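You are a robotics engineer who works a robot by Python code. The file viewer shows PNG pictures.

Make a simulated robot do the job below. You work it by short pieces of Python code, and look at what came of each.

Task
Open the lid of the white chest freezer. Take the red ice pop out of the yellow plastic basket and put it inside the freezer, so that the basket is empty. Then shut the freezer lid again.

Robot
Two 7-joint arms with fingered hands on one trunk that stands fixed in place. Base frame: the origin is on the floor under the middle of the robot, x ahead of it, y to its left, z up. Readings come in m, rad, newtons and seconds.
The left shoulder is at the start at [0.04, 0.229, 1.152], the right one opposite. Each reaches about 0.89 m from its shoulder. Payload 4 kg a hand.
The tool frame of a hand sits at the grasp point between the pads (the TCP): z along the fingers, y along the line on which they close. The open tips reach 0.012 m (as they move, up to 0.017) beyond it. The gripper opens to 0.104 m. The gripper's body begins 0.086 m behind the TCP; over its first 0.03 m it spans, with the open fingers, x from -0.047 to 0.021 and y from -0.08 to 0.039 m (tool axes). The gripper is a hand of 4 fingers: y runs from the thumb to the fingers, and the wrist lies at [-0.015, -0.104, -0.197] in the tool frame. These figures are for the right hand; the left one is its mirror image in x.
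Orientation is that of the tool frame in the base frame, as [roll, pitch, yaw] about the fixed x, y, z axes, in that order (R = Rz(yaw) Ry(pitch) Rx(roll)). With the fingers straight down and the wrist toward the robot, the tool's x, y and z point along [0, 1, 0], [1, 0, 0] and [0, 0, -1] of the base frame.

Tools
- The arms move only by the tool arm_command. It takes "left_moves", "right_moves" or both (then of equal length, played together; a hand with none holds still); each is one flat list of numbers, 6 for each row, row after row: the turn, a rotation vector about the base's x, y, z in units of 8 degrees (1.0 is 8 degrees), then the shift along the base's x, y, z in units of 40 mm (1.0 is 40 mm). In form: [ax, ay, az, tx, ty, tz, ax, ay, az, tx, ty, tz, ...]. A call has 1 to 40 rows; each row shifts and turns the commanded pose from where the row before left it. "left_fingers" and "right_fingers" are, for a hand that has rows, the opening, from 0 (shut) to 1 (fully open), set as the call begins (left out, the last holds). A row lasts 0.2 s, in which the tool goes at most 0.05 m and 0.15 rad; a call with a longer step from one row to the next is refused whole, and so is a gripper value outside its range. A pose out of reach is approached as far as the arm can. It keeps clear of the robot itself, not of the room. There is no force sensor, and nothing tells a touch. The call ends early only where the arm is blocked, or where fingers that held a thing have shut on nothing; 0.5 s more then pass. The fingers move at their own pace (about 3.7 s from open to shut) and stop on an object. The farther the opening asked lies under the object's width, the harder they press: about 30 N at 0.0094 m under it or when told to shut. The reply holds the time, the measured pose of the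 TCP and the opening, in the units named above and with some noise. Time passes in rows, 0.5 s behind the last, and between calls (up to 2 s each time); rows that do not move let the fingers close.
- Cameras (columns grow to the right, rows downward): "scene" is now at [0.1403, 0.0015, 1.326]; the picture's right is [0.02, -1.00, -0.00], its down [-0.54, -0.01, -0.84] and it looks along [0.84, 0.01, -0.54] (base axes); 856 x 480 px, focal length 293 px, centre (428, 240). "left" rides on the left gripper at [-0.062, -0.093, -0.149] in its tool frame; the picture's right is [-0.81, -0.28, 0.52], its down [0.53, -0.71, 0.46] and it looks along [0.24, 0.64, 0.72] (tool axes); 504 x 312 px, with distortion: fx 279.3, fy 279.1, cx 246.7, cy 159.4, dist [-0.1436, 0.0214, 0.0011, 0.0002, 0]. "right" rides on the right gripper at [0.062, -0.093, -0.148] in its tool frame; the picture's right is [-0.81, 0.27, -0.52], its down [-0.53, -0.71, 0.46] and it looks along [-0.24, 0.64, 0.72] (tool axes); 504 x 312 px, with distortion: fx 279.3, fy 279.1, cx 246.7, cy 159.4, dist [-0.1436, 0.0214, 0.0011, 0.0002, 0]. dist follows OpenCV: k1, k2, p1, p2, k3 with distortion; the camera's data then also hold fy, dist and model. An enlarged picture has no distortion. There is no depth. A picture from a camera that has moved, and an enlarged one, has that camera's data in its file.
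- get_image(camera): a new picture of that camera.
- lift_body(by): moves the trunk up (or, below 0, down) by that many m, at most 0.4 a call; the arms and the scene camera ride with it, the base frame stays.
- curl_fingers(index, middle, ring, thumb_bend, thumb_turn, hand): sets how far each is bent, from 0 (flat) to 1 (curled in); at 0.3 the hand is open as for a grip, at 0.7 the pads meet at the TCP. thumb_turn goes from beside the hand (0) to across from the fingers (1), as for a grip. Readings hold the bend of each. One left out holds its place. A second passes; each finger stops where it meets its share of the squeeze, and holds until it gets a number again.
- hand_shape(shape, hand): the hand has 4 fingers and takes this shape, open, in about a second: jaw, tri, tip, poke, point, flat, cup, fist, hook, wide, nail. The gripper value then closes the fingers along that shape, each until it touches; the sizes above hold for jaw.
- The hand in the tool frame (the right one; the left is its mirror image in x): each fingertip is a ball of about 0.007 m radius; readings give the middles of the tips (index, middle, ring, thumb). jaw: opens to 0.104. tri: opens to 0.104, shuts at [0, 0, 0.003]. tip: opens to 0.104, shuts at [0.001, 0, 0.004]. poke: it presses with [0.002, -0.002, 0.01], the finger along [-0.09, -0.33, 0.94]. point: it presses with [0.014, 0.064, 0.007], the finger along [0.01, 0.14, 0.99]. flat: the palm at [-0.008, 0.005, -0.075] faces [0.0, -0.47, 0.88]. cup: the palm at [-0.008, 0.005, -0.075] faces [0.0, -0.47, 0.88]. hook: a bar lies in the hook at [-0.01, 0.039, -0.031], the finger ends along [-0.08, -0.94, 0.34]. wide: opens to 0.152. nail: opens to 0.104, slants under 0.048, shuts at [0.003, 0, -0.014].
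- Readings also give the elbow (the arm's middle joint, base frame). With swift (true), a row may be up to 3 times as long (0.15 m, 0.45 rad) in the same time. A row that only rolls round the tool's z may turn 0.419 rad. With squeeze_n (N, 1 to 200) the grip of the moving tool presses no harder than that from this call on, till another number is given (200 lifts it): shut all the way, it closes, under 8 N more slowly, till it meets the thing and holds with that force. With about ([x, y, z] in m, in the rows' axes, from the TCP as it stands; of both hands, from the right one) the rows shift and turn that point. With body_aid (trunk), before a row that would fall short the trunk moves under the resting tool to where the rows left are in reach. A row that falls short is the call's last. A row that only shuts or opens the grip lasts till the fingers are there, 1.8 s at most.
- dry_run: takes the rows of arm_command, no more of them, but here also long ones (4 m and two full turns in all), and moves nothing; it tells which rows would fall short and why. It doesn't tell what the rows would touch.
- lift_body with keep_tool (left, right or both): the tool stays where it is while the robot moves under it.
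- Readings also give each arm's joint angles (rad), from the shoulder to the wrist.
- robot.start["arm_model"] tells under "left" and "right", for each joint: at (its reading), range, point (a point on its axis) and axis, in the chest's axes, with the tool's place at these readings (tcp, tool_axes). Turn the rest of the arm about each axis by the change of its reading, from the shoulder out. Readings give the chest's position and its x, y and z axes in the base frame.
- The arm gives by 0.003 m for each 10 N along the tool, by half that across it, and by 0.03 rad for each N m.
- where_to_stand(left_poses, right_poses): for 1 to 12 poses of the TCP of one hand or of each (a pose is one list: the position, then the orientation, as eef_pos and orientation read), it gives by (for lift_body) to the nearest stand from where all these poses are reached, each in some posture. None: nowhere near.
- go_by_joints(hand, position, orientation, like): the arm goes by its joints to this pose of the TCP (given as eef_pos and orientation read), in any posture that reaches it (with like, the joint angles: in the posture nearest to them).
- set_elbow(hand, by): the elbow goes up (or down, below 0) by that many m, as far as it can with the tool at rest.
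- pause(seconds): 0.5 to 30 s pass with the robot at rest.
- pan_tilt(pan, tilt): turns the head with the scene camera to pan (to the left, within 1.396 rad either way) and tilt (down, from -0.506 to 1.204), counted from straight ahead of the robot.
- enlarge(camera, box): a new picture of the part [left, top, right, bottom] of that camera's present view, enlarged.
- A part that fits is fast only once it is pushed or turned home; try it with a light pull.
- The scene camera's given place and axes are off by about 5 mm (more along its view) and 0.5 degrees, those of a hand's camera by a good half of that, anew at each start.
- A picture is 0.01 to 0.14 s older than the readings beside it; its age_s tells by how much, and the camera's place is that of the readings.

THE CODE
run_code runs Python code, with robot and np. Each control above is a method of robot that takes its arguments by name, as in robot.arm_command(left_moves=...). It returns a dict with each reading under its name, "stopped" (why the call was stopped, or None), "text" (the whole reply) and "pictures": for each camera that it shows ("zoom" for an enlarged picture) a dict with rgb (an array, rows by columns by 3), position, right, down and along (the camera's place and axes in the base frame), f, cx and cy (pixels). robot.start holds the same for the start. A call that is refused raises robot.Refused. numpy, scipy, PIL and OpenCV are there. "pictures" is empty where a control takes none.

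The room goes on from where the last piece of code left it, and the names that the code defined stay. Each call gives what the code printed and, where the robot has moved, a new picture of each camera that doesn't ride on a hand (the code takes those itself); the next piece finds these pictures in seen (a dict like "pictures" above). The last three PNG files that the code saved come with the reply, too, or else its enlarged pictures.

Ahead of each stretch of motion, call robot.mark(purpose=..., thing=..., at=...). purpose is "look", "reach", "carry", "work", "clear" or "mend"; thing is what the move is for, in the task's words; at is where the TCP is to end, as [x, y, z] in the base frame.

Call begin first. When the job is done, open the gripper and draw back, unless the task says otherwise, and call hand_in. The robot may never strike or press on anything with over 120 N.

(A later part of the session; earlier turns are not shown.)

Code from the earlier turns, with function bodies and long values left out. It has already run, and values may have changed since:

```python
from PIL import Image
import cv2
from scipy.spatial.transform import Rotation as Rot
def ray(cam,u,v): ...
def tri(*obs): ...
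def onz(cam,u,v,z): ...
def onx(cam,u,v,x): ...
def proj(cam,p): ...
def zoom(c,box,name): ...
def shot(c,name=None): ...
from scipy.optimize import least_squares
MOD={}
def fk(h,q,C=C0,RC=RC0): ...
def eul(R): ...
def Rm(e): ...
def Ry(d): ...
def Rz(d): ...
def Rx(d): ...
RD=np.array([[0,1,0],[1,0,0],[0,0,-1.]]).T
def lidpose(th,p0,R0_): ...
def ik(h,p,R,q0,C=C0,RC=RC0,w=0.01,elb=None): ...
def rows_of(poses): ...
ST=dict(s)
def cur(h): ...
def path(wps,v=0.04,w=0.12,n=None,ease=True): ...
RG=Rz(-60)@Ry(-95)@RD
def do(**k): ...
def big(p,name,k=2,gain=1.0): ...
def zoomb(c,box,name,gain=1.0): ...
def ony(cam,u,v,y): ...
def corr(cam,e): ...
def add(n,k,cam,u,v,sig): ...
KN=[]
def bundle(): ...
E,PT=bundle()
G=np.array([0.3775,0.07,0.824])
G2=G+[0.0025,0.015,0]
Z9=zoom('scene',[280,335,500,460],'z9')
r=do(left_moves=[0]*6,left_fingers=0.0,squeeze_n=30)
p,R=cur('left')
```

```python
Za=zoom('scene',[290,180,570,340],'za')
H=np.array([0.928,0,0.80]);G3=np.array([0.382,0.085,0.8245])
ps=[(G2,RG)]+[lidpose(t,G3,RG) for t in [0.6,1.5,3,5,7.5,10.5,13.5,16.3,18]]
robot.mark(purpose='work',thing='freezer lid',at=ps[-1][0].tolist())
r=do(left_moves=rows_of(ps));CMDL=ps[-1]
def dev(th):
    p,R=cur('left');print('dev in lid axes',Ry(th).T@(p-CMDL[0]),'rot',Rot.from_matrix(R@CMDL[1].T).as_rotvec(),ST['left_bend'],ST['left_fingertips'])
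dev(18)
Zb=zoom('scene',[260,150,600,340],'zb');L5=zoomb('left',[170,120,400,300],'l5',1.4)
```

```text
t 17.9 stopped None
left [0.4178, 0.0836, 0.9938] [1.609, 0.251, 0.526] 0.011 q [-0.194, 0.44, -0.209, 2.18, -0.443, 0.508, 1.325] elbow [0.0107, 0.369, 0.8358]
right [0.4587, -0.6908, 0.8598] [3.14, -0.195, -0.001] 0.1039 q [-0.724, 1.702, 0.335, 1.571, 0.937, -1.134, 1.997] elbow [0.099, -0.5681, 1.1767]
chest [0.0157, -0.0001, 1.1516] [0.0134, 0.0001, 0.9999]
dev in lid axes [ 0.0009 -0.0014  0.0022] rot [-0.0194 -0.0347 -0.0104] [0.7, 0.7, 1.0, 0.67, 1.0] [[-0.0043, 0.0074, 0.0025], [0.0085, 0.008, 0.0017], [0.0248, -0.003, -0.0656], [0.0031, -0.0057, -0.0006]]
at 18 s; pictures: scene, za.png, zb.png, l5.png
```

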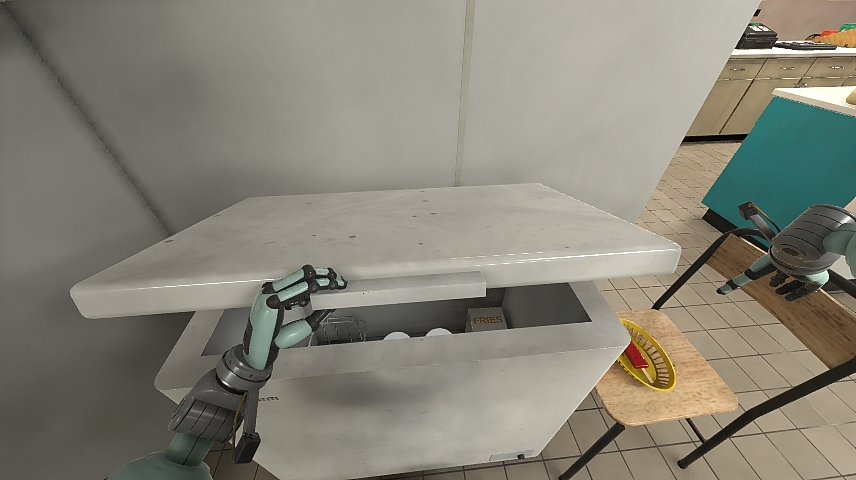

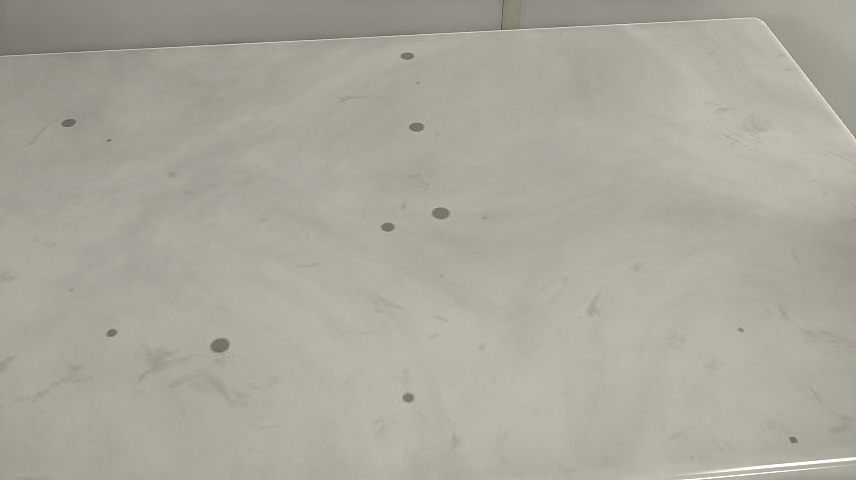

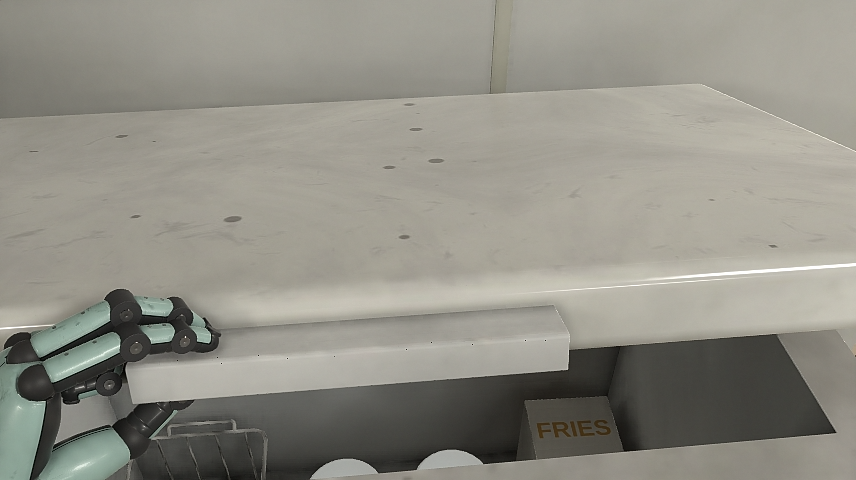

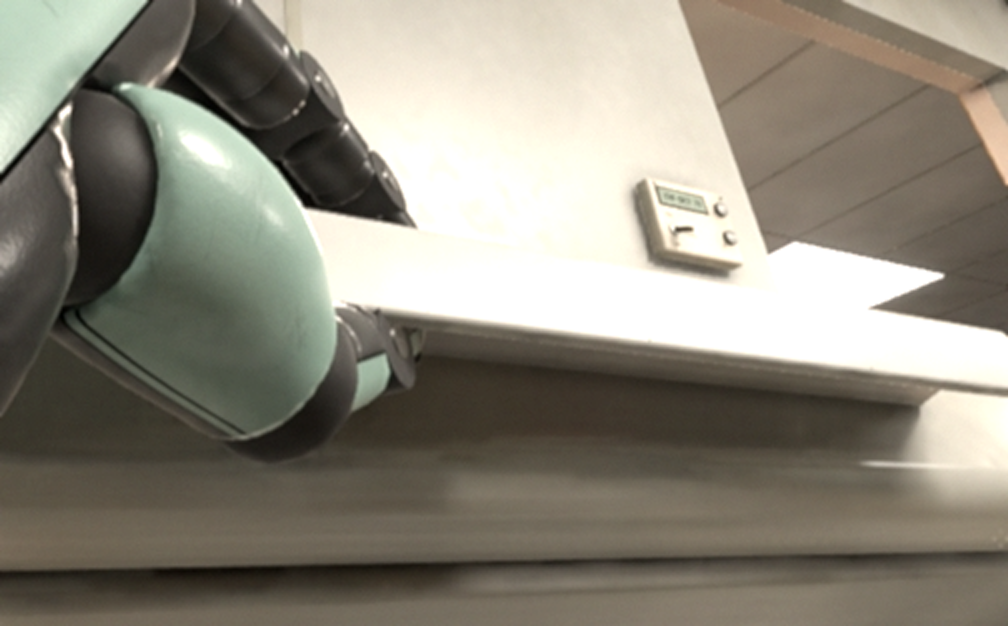

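```python
Zac=corr(Za,E[0]);Zbc=corr(Zb,E[0])
A_=[(407.5,56),(416.5,127),(441,213.5),(388,227),(220,345),(408,397.5),(793,440),(69,123),(112,333),(740.5,329.5)]
B_=[(409,104.5),(416,129.5),(436,161),(389.5,167.5),(233,219),(404,237),(773,246),(122,136),(135.5,216.5),(711,200)]
P_=[onz(Zac,*a,0.8512) for a in A_]+[PT['rootR'],PT['lipbotR']];B_+=[(554,305),(568,370)]
HOBS=[(Zbc,P_,B_)]
def fithinge(th0):
    def res(x):
        Hh=np.array([x[0],0,x[1]])
        return np.concatenate([proj(c,Hh+Ry(t)@(p-Hh))-b for (c,Ps,Bs),t in zip(HOBS,x[2:]) for p,b in zip(Ps,Bs)])
    o=least_squares(res,[0.93,0.8]+th0);print(o.x,o.fun.round(1),np.sqrt(np.diag(np.linalg.inv(o.jac.T@o.jac))));return o.x
x=fithinge([18])
```

```text
[ 0.9232  0.7956 17.9628] [ 0.4  0.2  0.  -0.1  0.5 -0.1  0.2 -0.2  0.5 -0.3  0.6 -0.4 -0.5  0.2
  0.4  0.1  1.1 -0.3  0.2 -0.2  0.7  0.3  1.   0.2] [0.0023 0.0022 0.1029]
at 18 s; pictures: none, as the robot has not moved
```

```python
H=np.array([0.9235,0,0.7958])
ps=[CMDL]+[lidpose(t,G3,RG) for t in [19.5,22,25,28.5,32,35.5,39,42.5,46,49.5,53,56,58.5,60]]
t=robot.dry_run(left_moves=rows_of(ps))['text'];print(t)
if t.startswith('every'):
    robot.mark(purpose='work',thing='freezer lid',at=ps[-1][0].tolist())
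    r=do(left_moves=rows_of(ps));CMDL=ps[-1];dev(60)
    Zc=zoom('scene',[190,150,610,385],'zc');L5=zoomb('left',[170,120,400,300],'l5',1.0)
```

```text
every row is in reach
left fingertips at the last pose, as now bent (base frame): [[0.684, 0.081, 1.286], [0.69, 0.089, 1.276], [0.665, 0.154, 1.284], [0.675, 0.086, 1.274]]
t 21.2 stopped None
left [0.6789, 0.0839, 1.2831] [2.135, 0.849, 0.802] 0.0103 q [1.827, 0.829, -1.534, 1.627, 1.1, -0.185, 1.489] elbow [0.2861, 0.4632, 1.2146]
right [0.4587, -0.6923, 0.8579] [-3.141, -0.193, -0.002] 0.1039 q [-0.723, 1.7, 0.333, 1.573, 0.937, -1.134, 1.995] elbow [0.0952, -0.5663, 1.1724]
chest [0.0154, -0.0026, 1.1515] [0.0139, -0.0024, 0.9999]
dev in lid axes [-0.0028 -0.0011  0.0031] rot [-0.0285 -0.0297 -0.0084] [0.7, 0.7, 1.0, 0.66, 1.0] [[-0.0083, 0.0071, 0.003], [0.0085, 0.008, 0.0017], [0.0248, -0.003, -0.0656], [0.0025, -0.0063, 0.0005]]
at 21 s; pictures: scene, zc.png, l5.png
```

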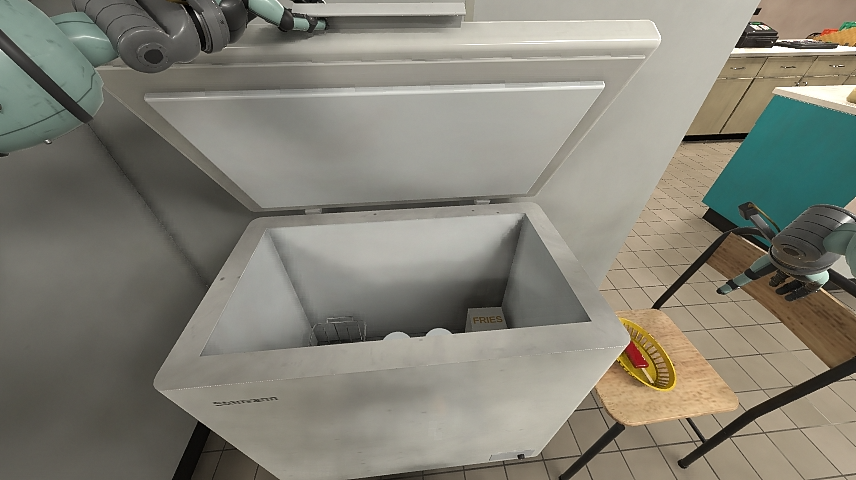

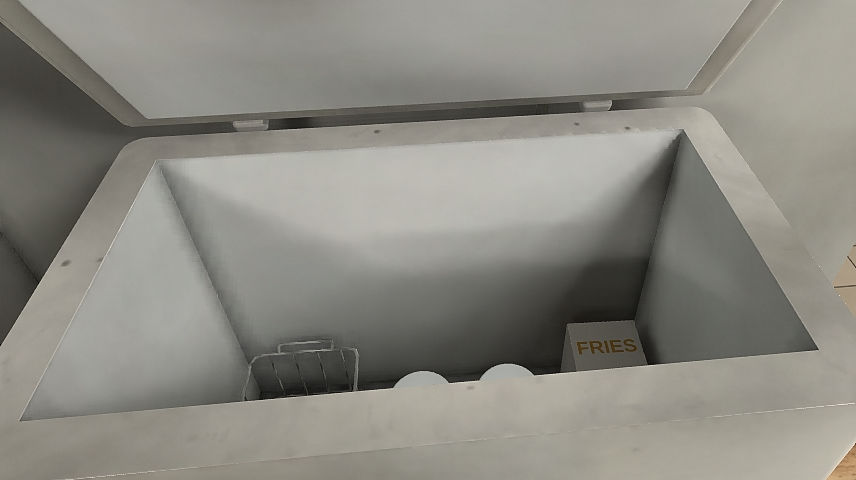

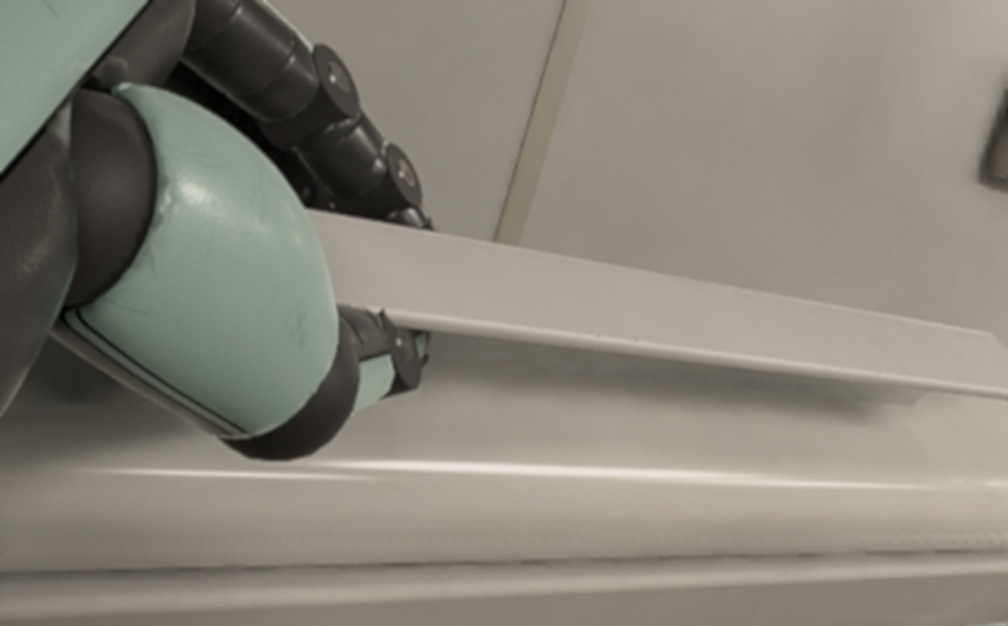

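```python
Zcc=corr(Zc,E[0])
for n,uv in dict(ibl=(157,160),ibr=(683,129),ifl=(20,421),ifr=(819,350),of=(430,445)).items():print(n,onz(Zcc,*uv,0.788))
Zd=zoom('scene',[295,290,415,358],'zd');Ze=zoom('scene',[405,285,525,353],'ze')
xb=onz(Zcc,420,144,0.788)[0];print(xb,onx(Zcc,380,381,xb),onx(Zcc,550,366,xb))
big(Zd,'zd',1,1.8);big(Ze,'ze',1,1.8)
L6=shot('left')
```

```text
ibl [0.8557 0.3856 0.788 ]
ibr [ 0.8555 -0.3883  0.788 ]
ifl [0.4599 0.3851 0.788 ]
ifr [ 0.4595 -0.3875  0.788 ]
of [0.3996 0.0096 0.788 ]
0.8568523110122553 [0.8569 0.1389 0.1781] [ 0.8569 -0.2255  0.178 ]
at 21 s; pictures: zd.png, ze.png, left.png
```

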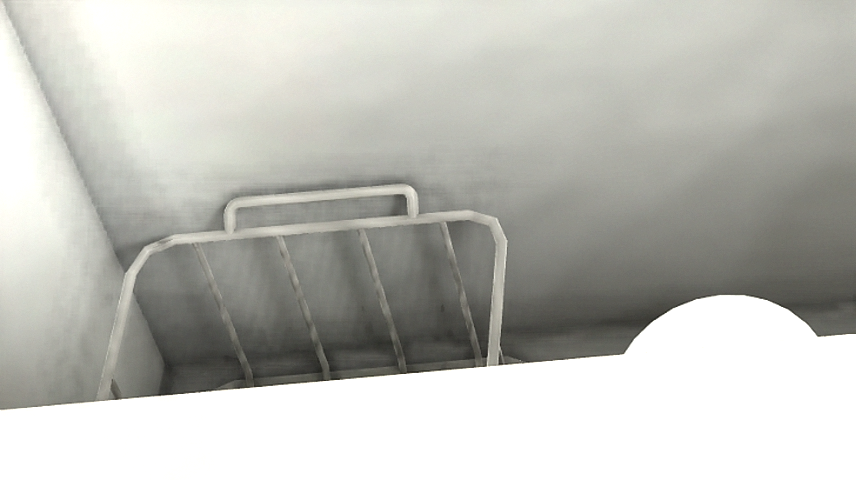

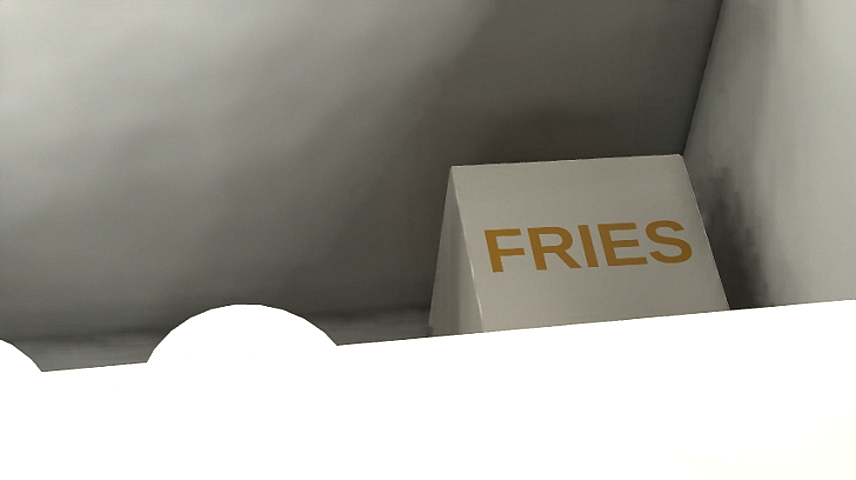

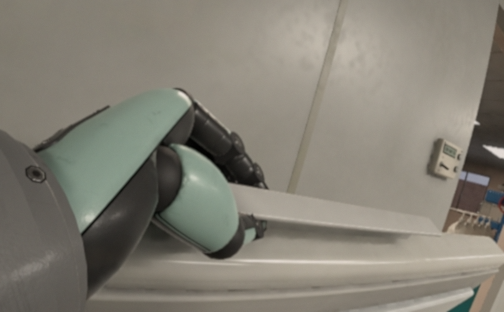

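```python
Zf0=zoom('scene',[440,285,600,345],'zf0');Zg0=zoom('scene',[300,300,460,360],'zg0')
robot.mark(purpose='look',thing='red ice pop and the inside of the freezer',at=ST['right_eef_pos'])
r=robot.pan_tilt(pan=-0.65,tilt=0.6);ST.update(r)
S2=shot('scene','s2')
def boxaround(cam,P,m=8):
    uv=np.array([proj(cam,p) for p in P]);return [int(max(0,uv[:,0].min()-m)),int(max(0,uv[:,1].min()-m)),int(min(cam['rgb'].shape[1],uv[:,0].max()+m)),int(min(cam['rgb'].shape[0],uv[:,1].max()+m))]
Zf1=zoom('scene',boxaround(S2,[[0.46,-0.39,0.788],[0.46,-0.08,0.788],[0.8,-0.3,0.42]]),'zf1')
Zg1=zoom('scene',boxaround(S2,[[0.46,0.2,0.788],[0.46,-0.1,0.788],[0.8,0.3,0.42]]),'zg1')
Image.fromarray(np.vstack([Zf0['rgb'],Zf1['rgb']])).save('f.png');Image.fromarray(np.vstack([Zg0['rgb'],Zg1['rgb']])).save('g.png')
print(Zf0['position'],Zf1['position'])
```

```text
[ 0.1362 -0.0116  1.3148] [ 0.121  -0.0579  1.322 ]
at 23 s; pictures: scene, zg1.png, f.png, g.png
```

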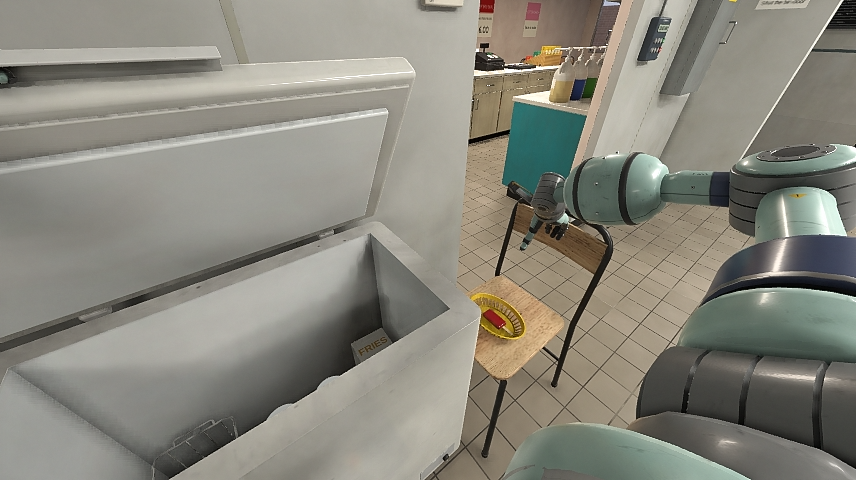

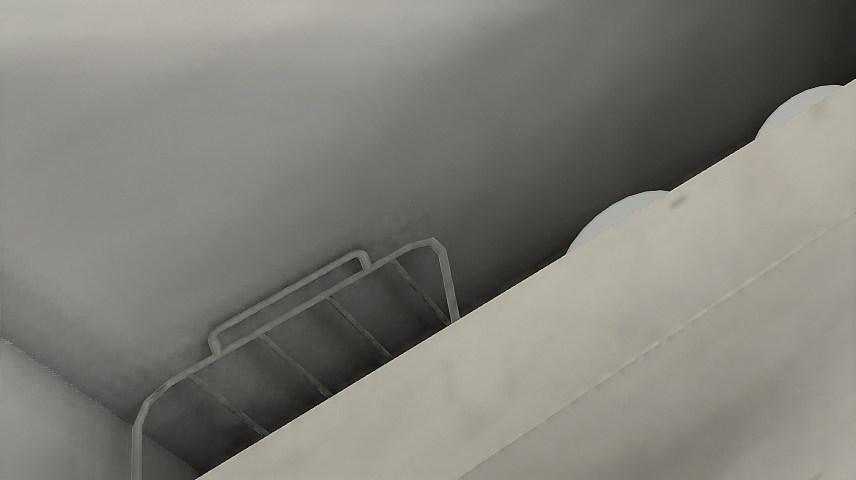

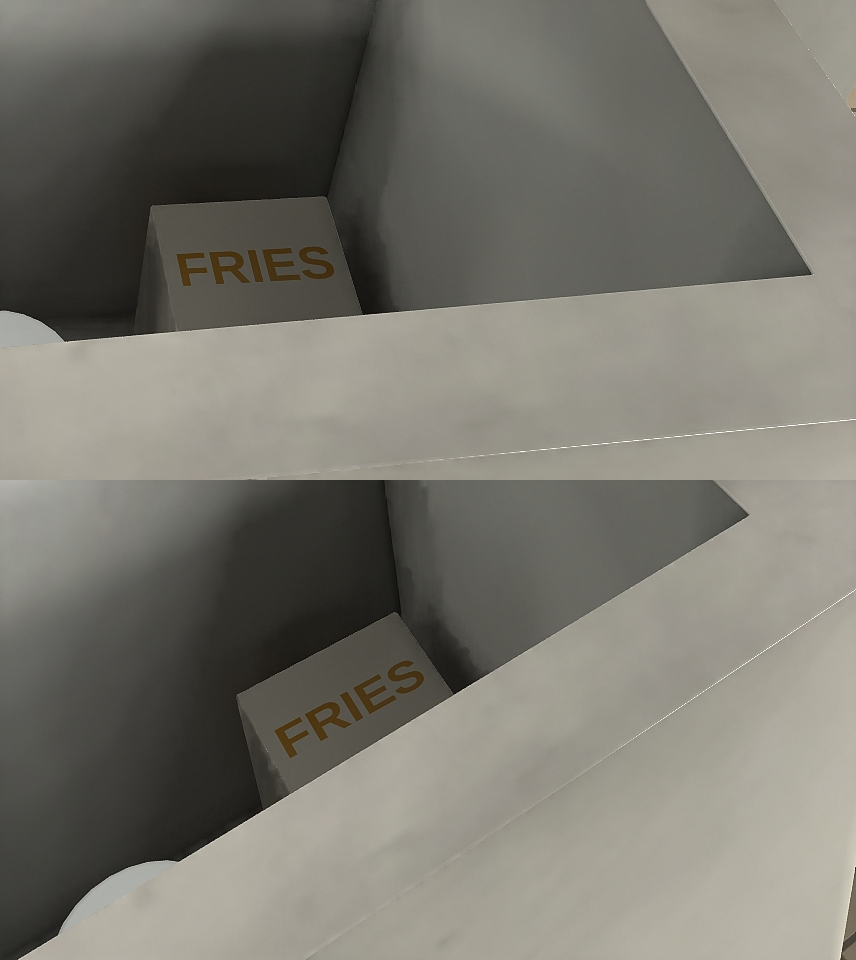

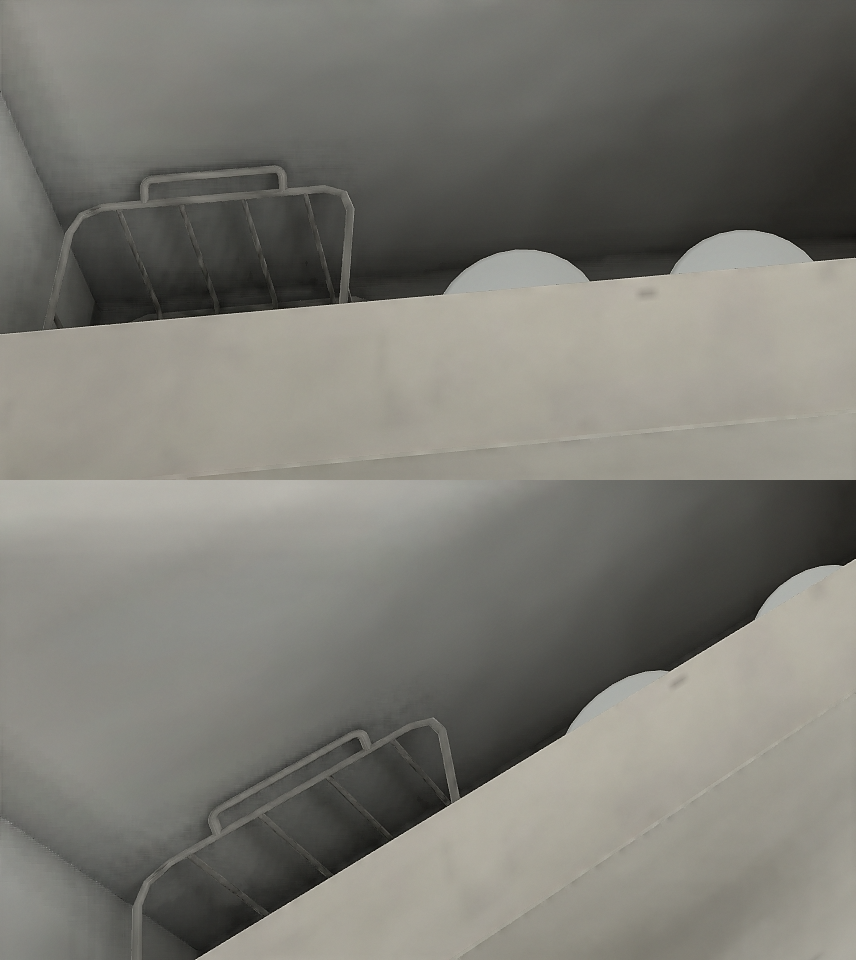

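```python
f0,f1,g0,g1=[corr(c,E[0]) for c in (Zf0,Zf1,Zg0,Zg1)]
print('rim corner',tri((f0,812.5,274),(f1,749,35)))
print('rim spot',tri((g0,647,293.5),(g1,678.5,202)))
print('box bl',tri((f0,151,207),(f1,237,215)))
print('box br',tri((f0,327,197),(f1,396,132)))
print('F',tri((f0,177,254),(f1,275,249)))
print('wire',tri((g0,284,191),(g1,367,268)),tri((g0,145,202),(g1,216,353)))
def circ(P):
    P=np.array(P)[:,:2];A=np.c_[2*P,np.ones(len(P))];x=np.linalg.lstsq(A,(P**2).sum(1),rcond=None)[0];return x[:2],np.sqrt(x[2]+x[:2]@x[:2])
for z in [0.3,0.35,0.4,0.45,0.5,0.55,0.6]:
    print(z,circ([onz(g0,*u,z) for u in [(443,295),(522,249.5),(590,281)]]),circ([onz(g1,*u,z) for u in [(566,255),(610,205),(671,191)]]),(onz(g0,670,274,z)+onz(g0,814,261,z))/2,(onz(f1,58,456,z)+onz(f1,180,381,z))/2)
```

```text
rim corner (array([ 0.4546, -0.3817,  0.7964]), [4.373247701053906e-05, 4.373247701052509e-05])
rim spot (array([ 0.4513, -0.031 ,  0.7898]), [4.05501241022811e-05, 4.0550124102101754e-05])
box bl (array([ 0.8304, -0.2417,  0.3579]), [0.00021961347661836393, 0.00021961347661842592])
box br (array([ 0.8022, -0.361 ,  0.3902]), [0.00028318149470252653, 0.00028318149470242505])
F (array([ 0.78  , -0.2489,  0.3696]), [0.00017296846841754018, 0.00017296846841762754])
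wire (array([0.8261, 0.2075, 0.3482]), [0.00013719599051301336, 0.00013719599051292055]) (array([0.8243, 0.3044, 0.3512]), [1.7761446663756873e-05, 1.7761446663681337e-05])
0.3 (array([0.733 , 0.0452]), np.float64(0.05966414034568953)) (array([0.7358, 0.0425]), np.float64(0.05682643954485122)) [ 0.7619 -0.1169  0.3   ] [ 0.7727 -0.1192  0.3   ]
0.35 (array([0.7034, 0.0422]), np.float64(0.05670582899640649)) (array([0.7055, 0.0374]), np.float64(0.05402915197472401)) [ 0.7309 -0.1118  0.35  ] [ 0.7406 -0.1164  0.35  ]
0.4 (array([0.6739, 0.0393]), np.float64(0.053747517647121)) (array([0.6752, 0.0323]), np.float64(0.051231864404581245)) [ 0.6999 -0.1068  0.4   ] [ 0.7085 -0.1135  0.4   ]
0.45 (array([0.6443, 0.0364]), np.float64(0.050789206297835884)) (array([0.645 , 0.0272]), np.float64(0.048434576834449454)) [ 0.6689 -0.1017  0.45  ] [ 0.6764 -0.1106  0.45  ]
0.5 (array([0.6148, 0.0334]), np.float64(0.047830894948553554)) (array([0.6147, 0.0221]), np.float64(0.04563728926429113)) [ 0.638  -0.0966  0.5   ] [ 0.6443 -0.1077  0.5   ]
0.55 (array([0.5852, 0.0305]), np.float64(0.044872583599259094)) (array([0.5844, 0.017 ]), np.float64(0.04284000169415161)) [ 0.607  -0.0915  0.55  ] [ 0.6122 -0.1049  0.55  ]
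0.6 (array([0.5557, 0.0275]), np.float64(0.041914272249975765)) (array([0.5541, 0.0119]), np.float64(0.040042714124005015)) [ 0.576  -0.0864  0.6   ] [ 0.5802 -0.102   0.6   ]
at 23 s; pictures: none, as the robot has not moved
```

```python
Zp=zoom('scene',[455,280,555,345],'zp')
robot.mark(purpose='reach',thing='red ice pop',at=[0.456,-0.69,0.61])
r=robot.lift_body(by=-0.24,keep_tool='left');ST.update(r);print(r['text']);dev(60)
R6=shot('right');L5=zoomb('left',[170,120,400,300],'l5',1.0)
```

```text
t: 26.6
left_eef_pos: [0.6778, 0.0838, 1.2823]
left_orientation: [2.135, 0.847, 0.812]
left_finger_gap: 0.0108
left_shape: tri
left_bend: [0.7, 0.7, 1.0, 0.67, 1.0]
left_fingertips: [[-0.0096, 0.0092, 0.0025], [0.0085, 0.0096, 0.002], [0.0248, -0.003, -0.0656], [0.0019, -0.0051, 0.0003]]
left_joint angles: [2.178, 0.525, -1.435, 1.021, 1.981, -0.576, 0.728]
left_elbow: [0.2947, 0.3767, 1.0937]
right_eef_pos: [0.4584, -0.691, 0.621]
right_orientation: [3.14, -0.193, -0.001]
right_finger_gap: 0.1039
right_shape: jaw
right_bend: [0.3, 0.3, 0.3, 0.3, 0.97]
right_fingertips: [[0.0059, 0.059, 0.0036], [-0.0112, 0.0588, 0.0047], [-0.0287, 0.059, 0.0002], [0.0001, -0.0586, 0.0022]]
right_joint angles: [-0.738, 1.721, 0.333, 1.56, 0.951, -1.121, 2.004]
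right_elbow: [0.104, -0.5669, 0.939]
trunk travel left (down, up): [-0.118, 0.389]
chest position: [0.0135, -0.001, 0.9128]
chest axes: [[0.9999, -0.0001, -0.0144], [0.0001, 1.0, 0.001], [0.0144, -0.001, 0.9999]]
head pan, tilt: [-0.648, 0.602]
dev in lid axes [-0.0027 -0.0012  0.0018] rot [-0.0269 -0.0312  0.0016] [0.7, 0.7, 1.0, 0.67, 1.0] [[-0.0096, 0.0092, 0.0025], [0.0085, 0.0096, 0.002], [0.0248, -0.003, -0.0656], [0.0019, -0.0051, 0.0003]]
at 27 s; pictures: scene, zp.png, right.png, l5.png
```

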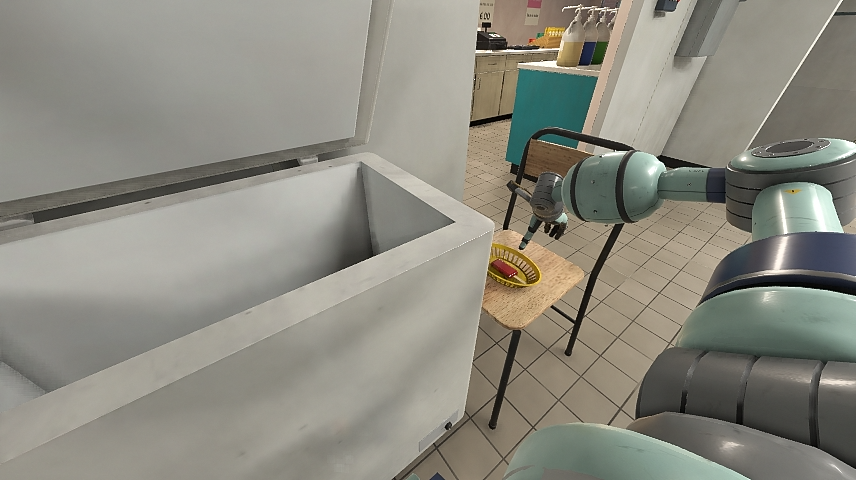

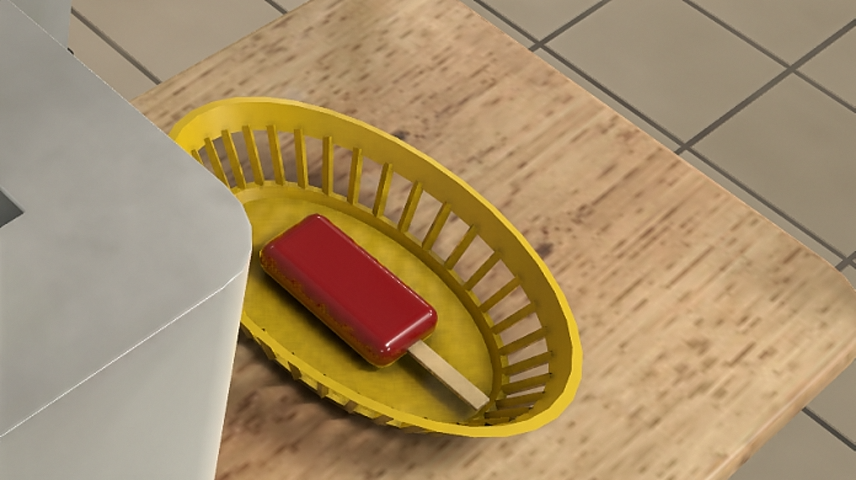

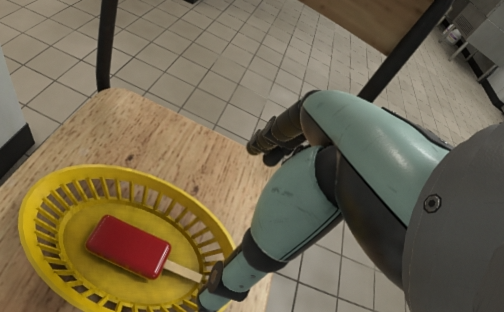

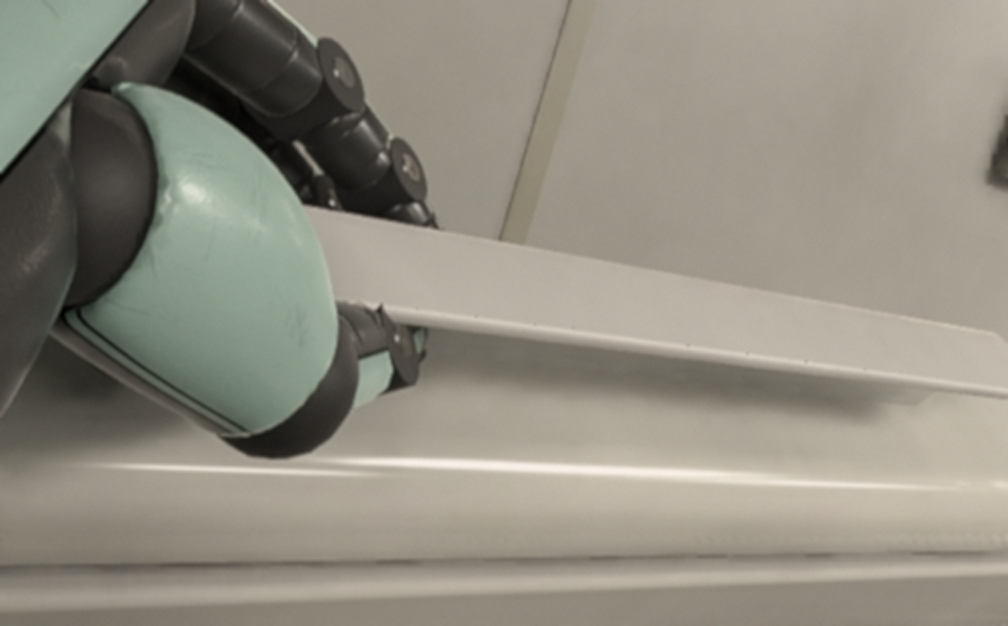

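```python
R7=zoomb('right',[50,190,220,312],'r7')
Zq=zoom('scene',[470,228,570,294],'zq')
```

```text
at 27 s; pictures: r7.png, zq.png
```

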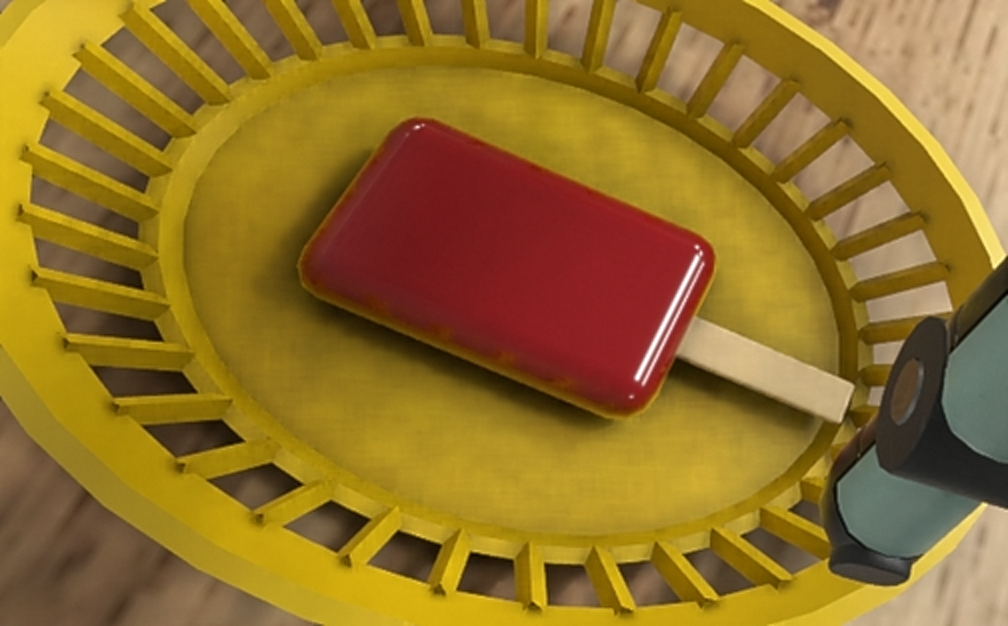

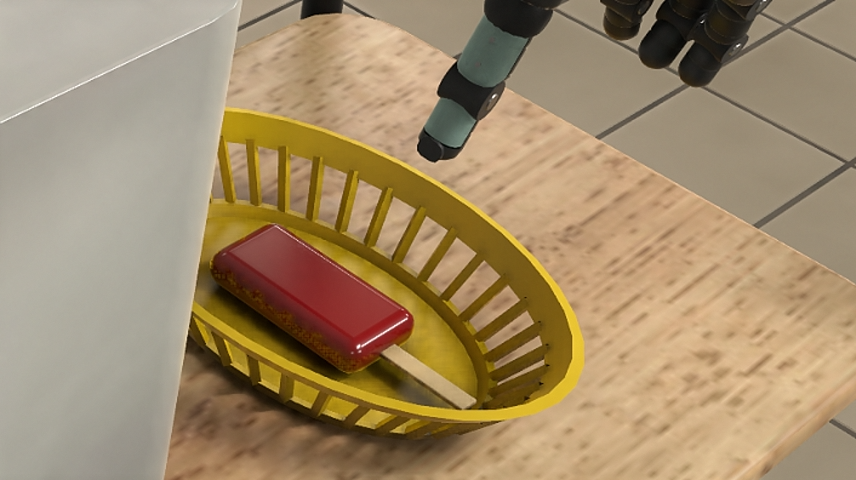

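```python
for k,c,uv in [(0,Zp,(483,404)),(0,Zq,(469,405)),(2,R7,(424,201.5))]:add('stickend',k,c,*uv,3)
for k,c,uv in [(0,Zp,(414,345)),(0,Zq,(388,349)),(2,R7,(343,168))]:add('stickroot',k,c,*uv,4)
add('knot',0,Zp,545,249,5)
p,R=cur('right')
for t_,uv in zip(ST['right_fingertips'],[(622,22),(658,51),(697,68),(440,143)]):KN.append((0,Zq,uv,p+R@t_,5))
E,PT=bundle();print(E)
for k in ['stickend','stickroot','knot','rootR']:print(k,PT[k])
r7=corr(R7,E[2]);zs=PT['stickroot'][2]
for n,uv in dict(far=(351,189),near=(686,337),out1=(440,125),out2=(695,233),in1=(320,297),in2=(595,410)).items():print(n,onz(r7,uv[0]/2,uv[1]/2,zs-0.001))
for n,uv in dict(fo=(600,94),fi=(400,503),ff=(215,160),fn=(822,430)).items():print(n,onz(r7,uv[0]/2,uv[1]/2,zs-0.011))
zq=corr(Zq,E[0]);zp=corr(Zp,E[0])
print('top corners',tri((r7,208,64),(zq,272,227),(zp,318,218)),tri((r7,348,125),(zq,404,311),(zp,428,310)))
print('rim',tri((corr(R6,E[2]),198,200),(zq,520,250)))
```

```text
rms 0.45828549897736204 1.8111744254734246
[[-0.002   0.0007  0.0009  0.003   0.0044  0.0051]
 [-0.0046 -0.0031  0.0032 -0.0036 -0.0009 -0.0003]
 [-0.0025  0.0012  0.0024  0.0009 -0.0002 -0.0026]]
stickend [ 0.4477 -0.6805  0.4684]
stickroot [ 0.4895 -0.6802  0.4687]
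knot [ 0.4945 -0.7888  0.4574]
rootR [ 0.397  -0.1201  0.8315]
far [ 0.5738 -0.6809  0.4677]
near [ 0.4892 -0.6797  0.4677]
out1 [ 0.5654 -0.7024  0.4677]
out2 [ 0.4985 -0.7029  0.4677]
in1 [ 0.5654 -0.6579  0.4677]
in2 [ 0.5006 -0.658   0.4677]
fo [ 0.5379 -0.7299  0.4577]
fi [ 0.5289 -0.6292  0.4577]
ff [ 0.6059 -0.6778  0.4577]
fn [ 0.4494 -0.6749  0.4577]
top corners (array([ 0.5686, -0.6964,  0.4756]), [0.0009551169966507673, 0.0012307474062449263, 0.00037934539075132275]) (array([ 0.4962, -0.6961,  0.4768]), [0.00016037237383064086, 0.00012078674200348488, 0.00025354410849808565])
rim (array([ 0.4861, -0.7577,  0.4867]), [0.0006730157605485788, 0.0006730157605487038])
at 27 s; pictures: none, as the robot has not moved
```

```python
def chest():return np.array(ST['chest position']),Rot.from_matrix(np.array(ST['chest axes']).T).as_matrix()
def spheres(p,R,P):
    sh,el,wr=P[1],P[3],P[5];S=[]
    for f in [0.4,0.55,0.7,0.85]:S.append(('up',sh+f*(el-sh),0.04))
    S.append(('el',el,0.062))
    for f,r_ in [(0.2,0.028),(0.28,0.028),(0.36,0.03),(0.5,0.053),(0.58,0.056),(0.66,0.056),(0.74,0.053),(0.88,0.03),(1,0.038)]:S.append(('fa%.2f'%f,el+f*(wr-el),r_))
    S.append(('w7',P[6],0.04));S.append(('palm',p+R@[-0.012,-0.02,-0.10],0.045));S.append(('kn',p+R@[-0.012,0.03,-0.06],0.035));S.append(('cam',p+R@[0.062,-0.1,-0.156],0.028))
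    return S
Zr=zoom('scene',[490,130,856,270],'zr');zr=corr(Zr,E[0])
p,R,P=fk('right',ST['right_joint angles'],*chest());print(p,P[1],P[3],P[5])
a=Zr['rgb'].copy()
U=np.random.RandomState(0).normal(size=(400,3));U/=np.linalg.norm(U,axis=1)[:,None]
for n_,c,r_ in spheres(p,R,P):
    uv=np.array([proj(zr,c+r_*u) for u in U]).astype(np.int32);cv2.polylines(a,[cv2.convexHull(uv)],True,(255,0,0),1)
Image.fromarray(a).save('zr.png')
BOX=[([0.398,-0.449,0],[0.46,0.449,0.789]),([0.398,-0.449,0],[0.92,-0.387,0.789]),([0.855,-0.449,0],[0.92,0.449,0.789])]
def clear(p,R,P):
    best=(9,'')
    for n_,c,r_ in spheres(p,R,P):
        for lo,hi in BOX:
            d=np.linalg.norm(c-np.clip(c,lo,hi))-r_
            if d<best[0]:best=(round(float(d),3),n_)
    return best
def sim(ps,q=None,h='right',step=1,CC=None):
    q=np.array(ST[h+'_joint angles']) if q is None else q
    for i,(p,R) in enumerate(ps):
        q,e,er,P=ik(h,p,R,q,*(CC or chest()))
        if i%step==0 or i==len(ps)-1:print(i,np.round(p,3),q.round(2),round(e,4),'el',P[3].round(2),'wr',P[5].round(2),clear(p,R,P))
    return q
RP=Ry(-9)@Rz(-90)@RD;GP=np.array([0.536,-0.6803,0.4722])
ps=path([cur('right'),(GP+[-0.004,0,0.06],RP),(GP,RP)],v=0.025)
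qg=sim(ps)
```

```text
[ 0.4587 -0.6921  0.6211] [ 0.0533 -0.2299  0.9123] [ 0.1161 -0.5691  0.9371] [ 0.4067 -0.5872  0.8116]
0 [ 0.458 -0.691  0.621] [-0.74  1.72  0.33  1.56  0.95 -1.12  2.01] 0.0 el [ 0.12 -0.57  0.94] wr [ 0.41 -0.59  0.81] (0.101, 'fa1.00')
1 [ 0.466 -0.69   0.616] [-0.8   1.77  0.34  1.54  0.98 -1.08  2.04] 0.0 el [ 0.13 -0.57  0.94] wr [ 0.41 -0.59  0.81] (0.099, 'fa1.00')
2 [ 0.481 -0.688  0.606] [-0.91  1.86  0.37  1.48  1.04 -1.02  2.08] 0.0 el [ 0.16 -0.56  0.95] wr [ 0.43 -0.58  0.8 ] (0.089, 'fa0.74')
3 [ 0.499 -0.685  0.59 ] [-1.04  1.95  0.4   1.4   1.1  -0.95  2.11] 0.0 el [ 0.19 -0.55  0.96] wr [ 0.45 -0.58  0.78] (0.076, 'fa0.74')
4 [ 0.514 -0.683  0.574] [-1.15  2.02  0.43  1.32  1.15 -0.9   2.12] 0.0 el [ 0.21 -0.54  0.95] wr [ 0.47 -0.58  0.77] (0.066, 'fa0.66')
5 [ 0.525 -0.681  0.556] [-1.15  2.25  0.12  1.25  1.4  -0.67  2.2 ] 0.0 el [ 0.27 -0.5   0.97] wr [ 0.48 -0.58  0.75] (0.05, 'fa0.66')
6 [ 0.531 -0.68   0.538] [-1.15  2.31  0.    1.27  1.42 -0.56  2.29] 0.0134 el [ 0.28 -0.48  0.98] wr [ 0.47 -0.57  0.74] (0.043, 'fa0.66')
7 [ 0.534 -0.68   0.518] [-1.15  2.29 -0.    1.3   1.34 -0.54  2.36] 0.0273 el [ 0.27 -0.49  0.97] wr [ 0.46 -0.57  0.73] (0.043, 'fa0.66')
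8 [ 0.535 -0.68   0.497] [-1.15  2.27 -0.    1.33  1.25 -0.51  2.43] 0.0428 el [ 0.27 -0.49  0.97] wr [ 0.45 -0.57  0.72] (0.043, 'fa0.66')
9 [ 0.536 -0.68   0.48 ] [-1.15  2.25 -0.    1.35  1.19 -0.5   2.48] 0.0553 el [ 0.26 -0.5   0.97] wr [ 0.44 -0.57  0.72] (0.045, 'fa0.66')
10 [ 0.536 -0.68   0.472] [-1.15  2.24 -0.    1.36  1.17 -0.49  2.51] 0.0612 el [ 0.26 -0.5   0.97] wr [ 0.44 -0.57  0.71] (0.046, 'fa0.66')
at 27 s; pictures: zr.png
```

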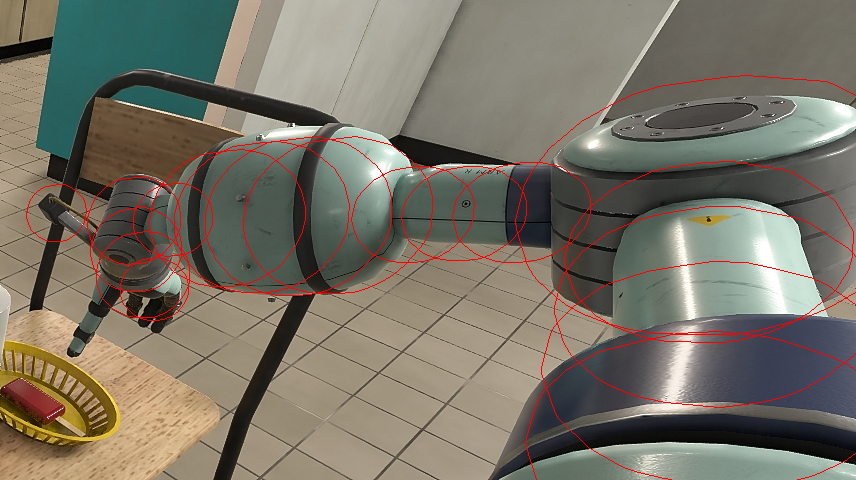

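```python
print(robot.dry_run(right_moves=rows_of(ps))['text'])
def alliks(p,R,CC=None,N=60,h='right'):
    CC=CC or chest();rs=np.random.RandomState(1);lo,hi=MOD[h]['rng'].T;out=[]
    for i in range(N):
        q,e,er,P=ik(h,p,R,rs.uniform(lo,hi),*CC,w=0.002)
        if e<0.002 and er<0.02 and q[5]<0:out.append((q,P))
    return out
for q,P in sorted(alliks(GP,RP),key=lambda a:a[1][3][2]):print(q.round(2),P[3].round(2),clear(GP,RP,P))
q=np.array(ST['right_joint angles']);p,R=cur('right')
for dz in [-0.02,-0.04,-0.06,-0.08,-0.1]:
    q,e,er,P=ik('right',p,R,q,*chest(),w=0.001,elb=np.array([0.1,-0.57,0.937+dz]));print(dz,q.round(2),P[3])
    if dz in(-0.06,-0.1):qg=sim(ps,q,step=3)
```

```text
right hand would fall short: row 5, 6, 7, 8, 9, 10 (row 5: joint 1 at its end (1 is at the shoulder); short by 0.008 m and 0.0 rad; another posture of the arm reaches the last pose; with body_aid the robot looks for a place from which the rows are in reach)
right fingertips at the last pose, as now bent (base frame): [[0.542, -0.738, 0.47], [0.526, -0.739, 0.467], [0.508, -0.739, 0.468], [0.536, -0.621, 0.47]]
[ 0.49  0.6   0.17  0.99 -0.11 -1.23  1.27] [ 0.21 -0.43  0.68] (0.014, 'fa0.58')
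[ 0.49  0.64  0.09  0.99 -0.05 -1.24  1.31] [ 0.21 -0.44  0.68] (0.018, 'fa0.58')
[ 0.49  0.67  0.04  0.99 -0.01 -1.24  1.34] [ 0.2  -0.44  0.69] (0.021, 'fa0.58')
[ 0.84  0.18  1.14  0.99 -0.93 -0.94  0.7 ] [ 0.31 -0.32  0.69] (-0.053, 'fa0.50')
[ 0.86  0.17  1.18  0.99 -0.96 -0.92  0.69] [ 0.31 -0.32  0.7 ] (-0.053, 'fa0.50')
[ 0.88  0.16  1.23  0.99 -1.   -0.9   0.67] [ 0.32 -0.31  0.7 ] (-0.053, 'fa0.50')
[ 0.54  0.87 -0.39  0.99  0.3  -1.21  1.57] [ 0.19 -0.49  0.73] (0.039, 'fa0.58')
[ 0.55  0.88 -0.44  0.99  0.33 -1.2   1.59] [ 0.19 -0.49  0.73] (0.04, 'fa0.58')
[ 1.03  0.13  1.49  0.99 -1.22 -0.75  0.57] [ 0.34 -0.31  0.74] (-0.053, 'fa0.50')
[ 0.71  1.01 -0.88  0.99  0.56 -1.13  1.76] [ 0.2  -0.51  0.77] (0.047, 'fa0.58')
[ 0.73  1.02 -0.92  0.99  0.58 -1.12  1.77] [ 0.2  -0.51  0.77] (0.048, 'fa0.58')
[ 0.75  1.02 -0.95  0.99  0.59 -1.11  1.78] [ 0.2  -0.51  0.77] (0.048, 'fa0.58')
[ 1.19  0.14  1.79  0.99 -1.48 -0.58  0.51] [ 0.36 -0.31  0.78] (-0.053, 'fa0.50')
[ 0.8   1.04 -1.06  0.99  0.64 -1.09  1.82] [ 0.2  -0.51  0.78] (0.049, 'fa0.58')
[ 0.91  1.06 -1.27  0.99  0.73 -1.05  1.87] [ 0.21 -0.52  0.8 ] (0.049, 'fa0.58')
[ 0.98  1.07 -1.41  0.99  0.78 -1.03  1.91] [ 0.21 -0.52  0.81] (0.049, 'fa0.58')
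[ 1.35  0.21  2.1   0.99 -1.84 -0.4   0.54] [ 0.37 -0.33  0.82] (-0.051, 'fa0.50')
[ 1.12  1.07 -1.66  0.99  0.87 -0.97  1.96] [ 0.22 -0.52  0.82] (0.049, 'fa0.58')
[ 1.13  1.07 -1.69  0.99  0.89 -0.97  1.97] [ 0.22 -0.52  0.83] (0.049, 'fa0.58')
[ 1.26  1.06 -1.91  0.99  0.97 -0.91  2.02] [ 0.23 -0.52  0.84] (0.047, 'fa0.58')
[ 1.29  1.05 -1.98  0.99  1.   -0.9   2.03] [ 0.24 -0.52  0.84] (0.046, 'fa0.58')
[ 1.46  0.28  2.33  0.99 -2.28 -0.27  0.75] [ 0.37 -0.35  0.85] (-0.04, 'fa0.50')
[ 1.55  0.93 -2.57  0.99  1.28 -0.71  2.15] [ 0.27 -0.5   0.88] (0.036, 'fa0.50')
[ 1.55  0.93 -2.57  0.99  1.28 -0.71  2.15] [ 0.27 -0.5   0.88] (0.036, 'fa0.50')
-0.02 [-1.03  1.66  0.71  1.56  0.9  -1.18  1.96] [ 0.1073 -0.5714  0.9164]
-0.04 [-1.15  1.65  0.84  1.56  0.89 -1.2   1.95] [ 0.1059 -0.5717  0.9124]
-0.06 [-1.15  1.65  0.84  1.56  0.89 -1.2   1.95] [ 0.1059 -0.5717  0.9124]
0 [ 0.458 -0.691  0.621] [-1.15  1.65  0.84  1.56  0.89 -1.2   1.95] 0.0 el [ 0.11 -0.57  0.91] wr [ 0.41 -0.59  0.81] (0.101, 'fa1.00')
3 [ 0.499 -0.685  0.59 ] [-1.15  1.88  0.61  1.4   1.03 -1.03  2.06] 0.0 el [ 0.17 -0.55  0.94] wr [ 0.45 -0.58  0.78] (0.077, 'fa0.74')
6 [ 0.531 -0.68   0.538] [-1.15  2.31  0.    1.27  1.42 -0.56  2.29] 0.0134 el [ 0.28 -0.48  0.98] wr [ 0.47 -0.57  0.74] (0.043, 'fa0.66')
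9 [ 0.536 -0.68   0.48 ] [-1.15  2.25 -0.    1.35  1.19 -0.5   2.48] 0.0553 el [ 0.26 -0.5   0.97] wr [ 0.44 -0.57  0.72] (0.045, 'fa0.66')
10 [ 0.536 -0.68   0.472] [-1.15  2.24 -0.    1.36  1.17 -0.49  2.51] 0.0612 el [ 0.26 -0.5   0.97] wr [ 0.44 -0.57  0.71] (0.046, 'fa0.66')
-0.08 [-1.15  1.65  0.84  1.56  0.89 -1.2   1.95] [ 0.1059 -0.5717  0.9124]
-0.1 [-1.15  1.65  0.84  1.56  0.89 -1.2   1.95] [ 0.1059 -0.5717  0.9124]
0 [ 0.458 -0.691  0.621] [-1.15  1.65  0.84  1.56  0.89 -1.2   1.95] 0.0 el [ 0.11 -0.57  0.91] wr [ 0.41 -0.59  0.81] (0.101, 'fa1.00')
3 [ 0.499 -0.685  0.59 ] [-1.15  1.88  0.61  1.4   1.03 -1.03  2.06] 0.0 el [ 0.17 -0.55  0.94] wr [ 0.45 -0.58  0.78] (0.077, 'fa0.74')
6 [ 0.531 -0.68   0.538] [-1.15  2.31  0.    1.27  1.42 -0.56  2.29] 0.0134 el [ 0.28 -0.48  0.98] wr [ 0.47 -0.57  0.74] (0.043, 'fa0.66')
9 [ 0.536 -0.68   0.48 ] [-1.15  2.25 -0.    1.35  1.19 -0.5   2.48] 0.0553 el [ 0.26 -0.5   0.97] wr [ 0.44 -0.57  0.72] (0.045, 'fa0.66')
10 [ 0.536 -0.68   0.472] [-1.15  2.24 -0.    1.36  1.17 -0.49  2.51] 0.0612 el [ 0.26 -0.5   0.97] wr [ 0.44 -0.57  0.71] (0.046, 'fa0.66')
at 27 s; pictures: scene
```

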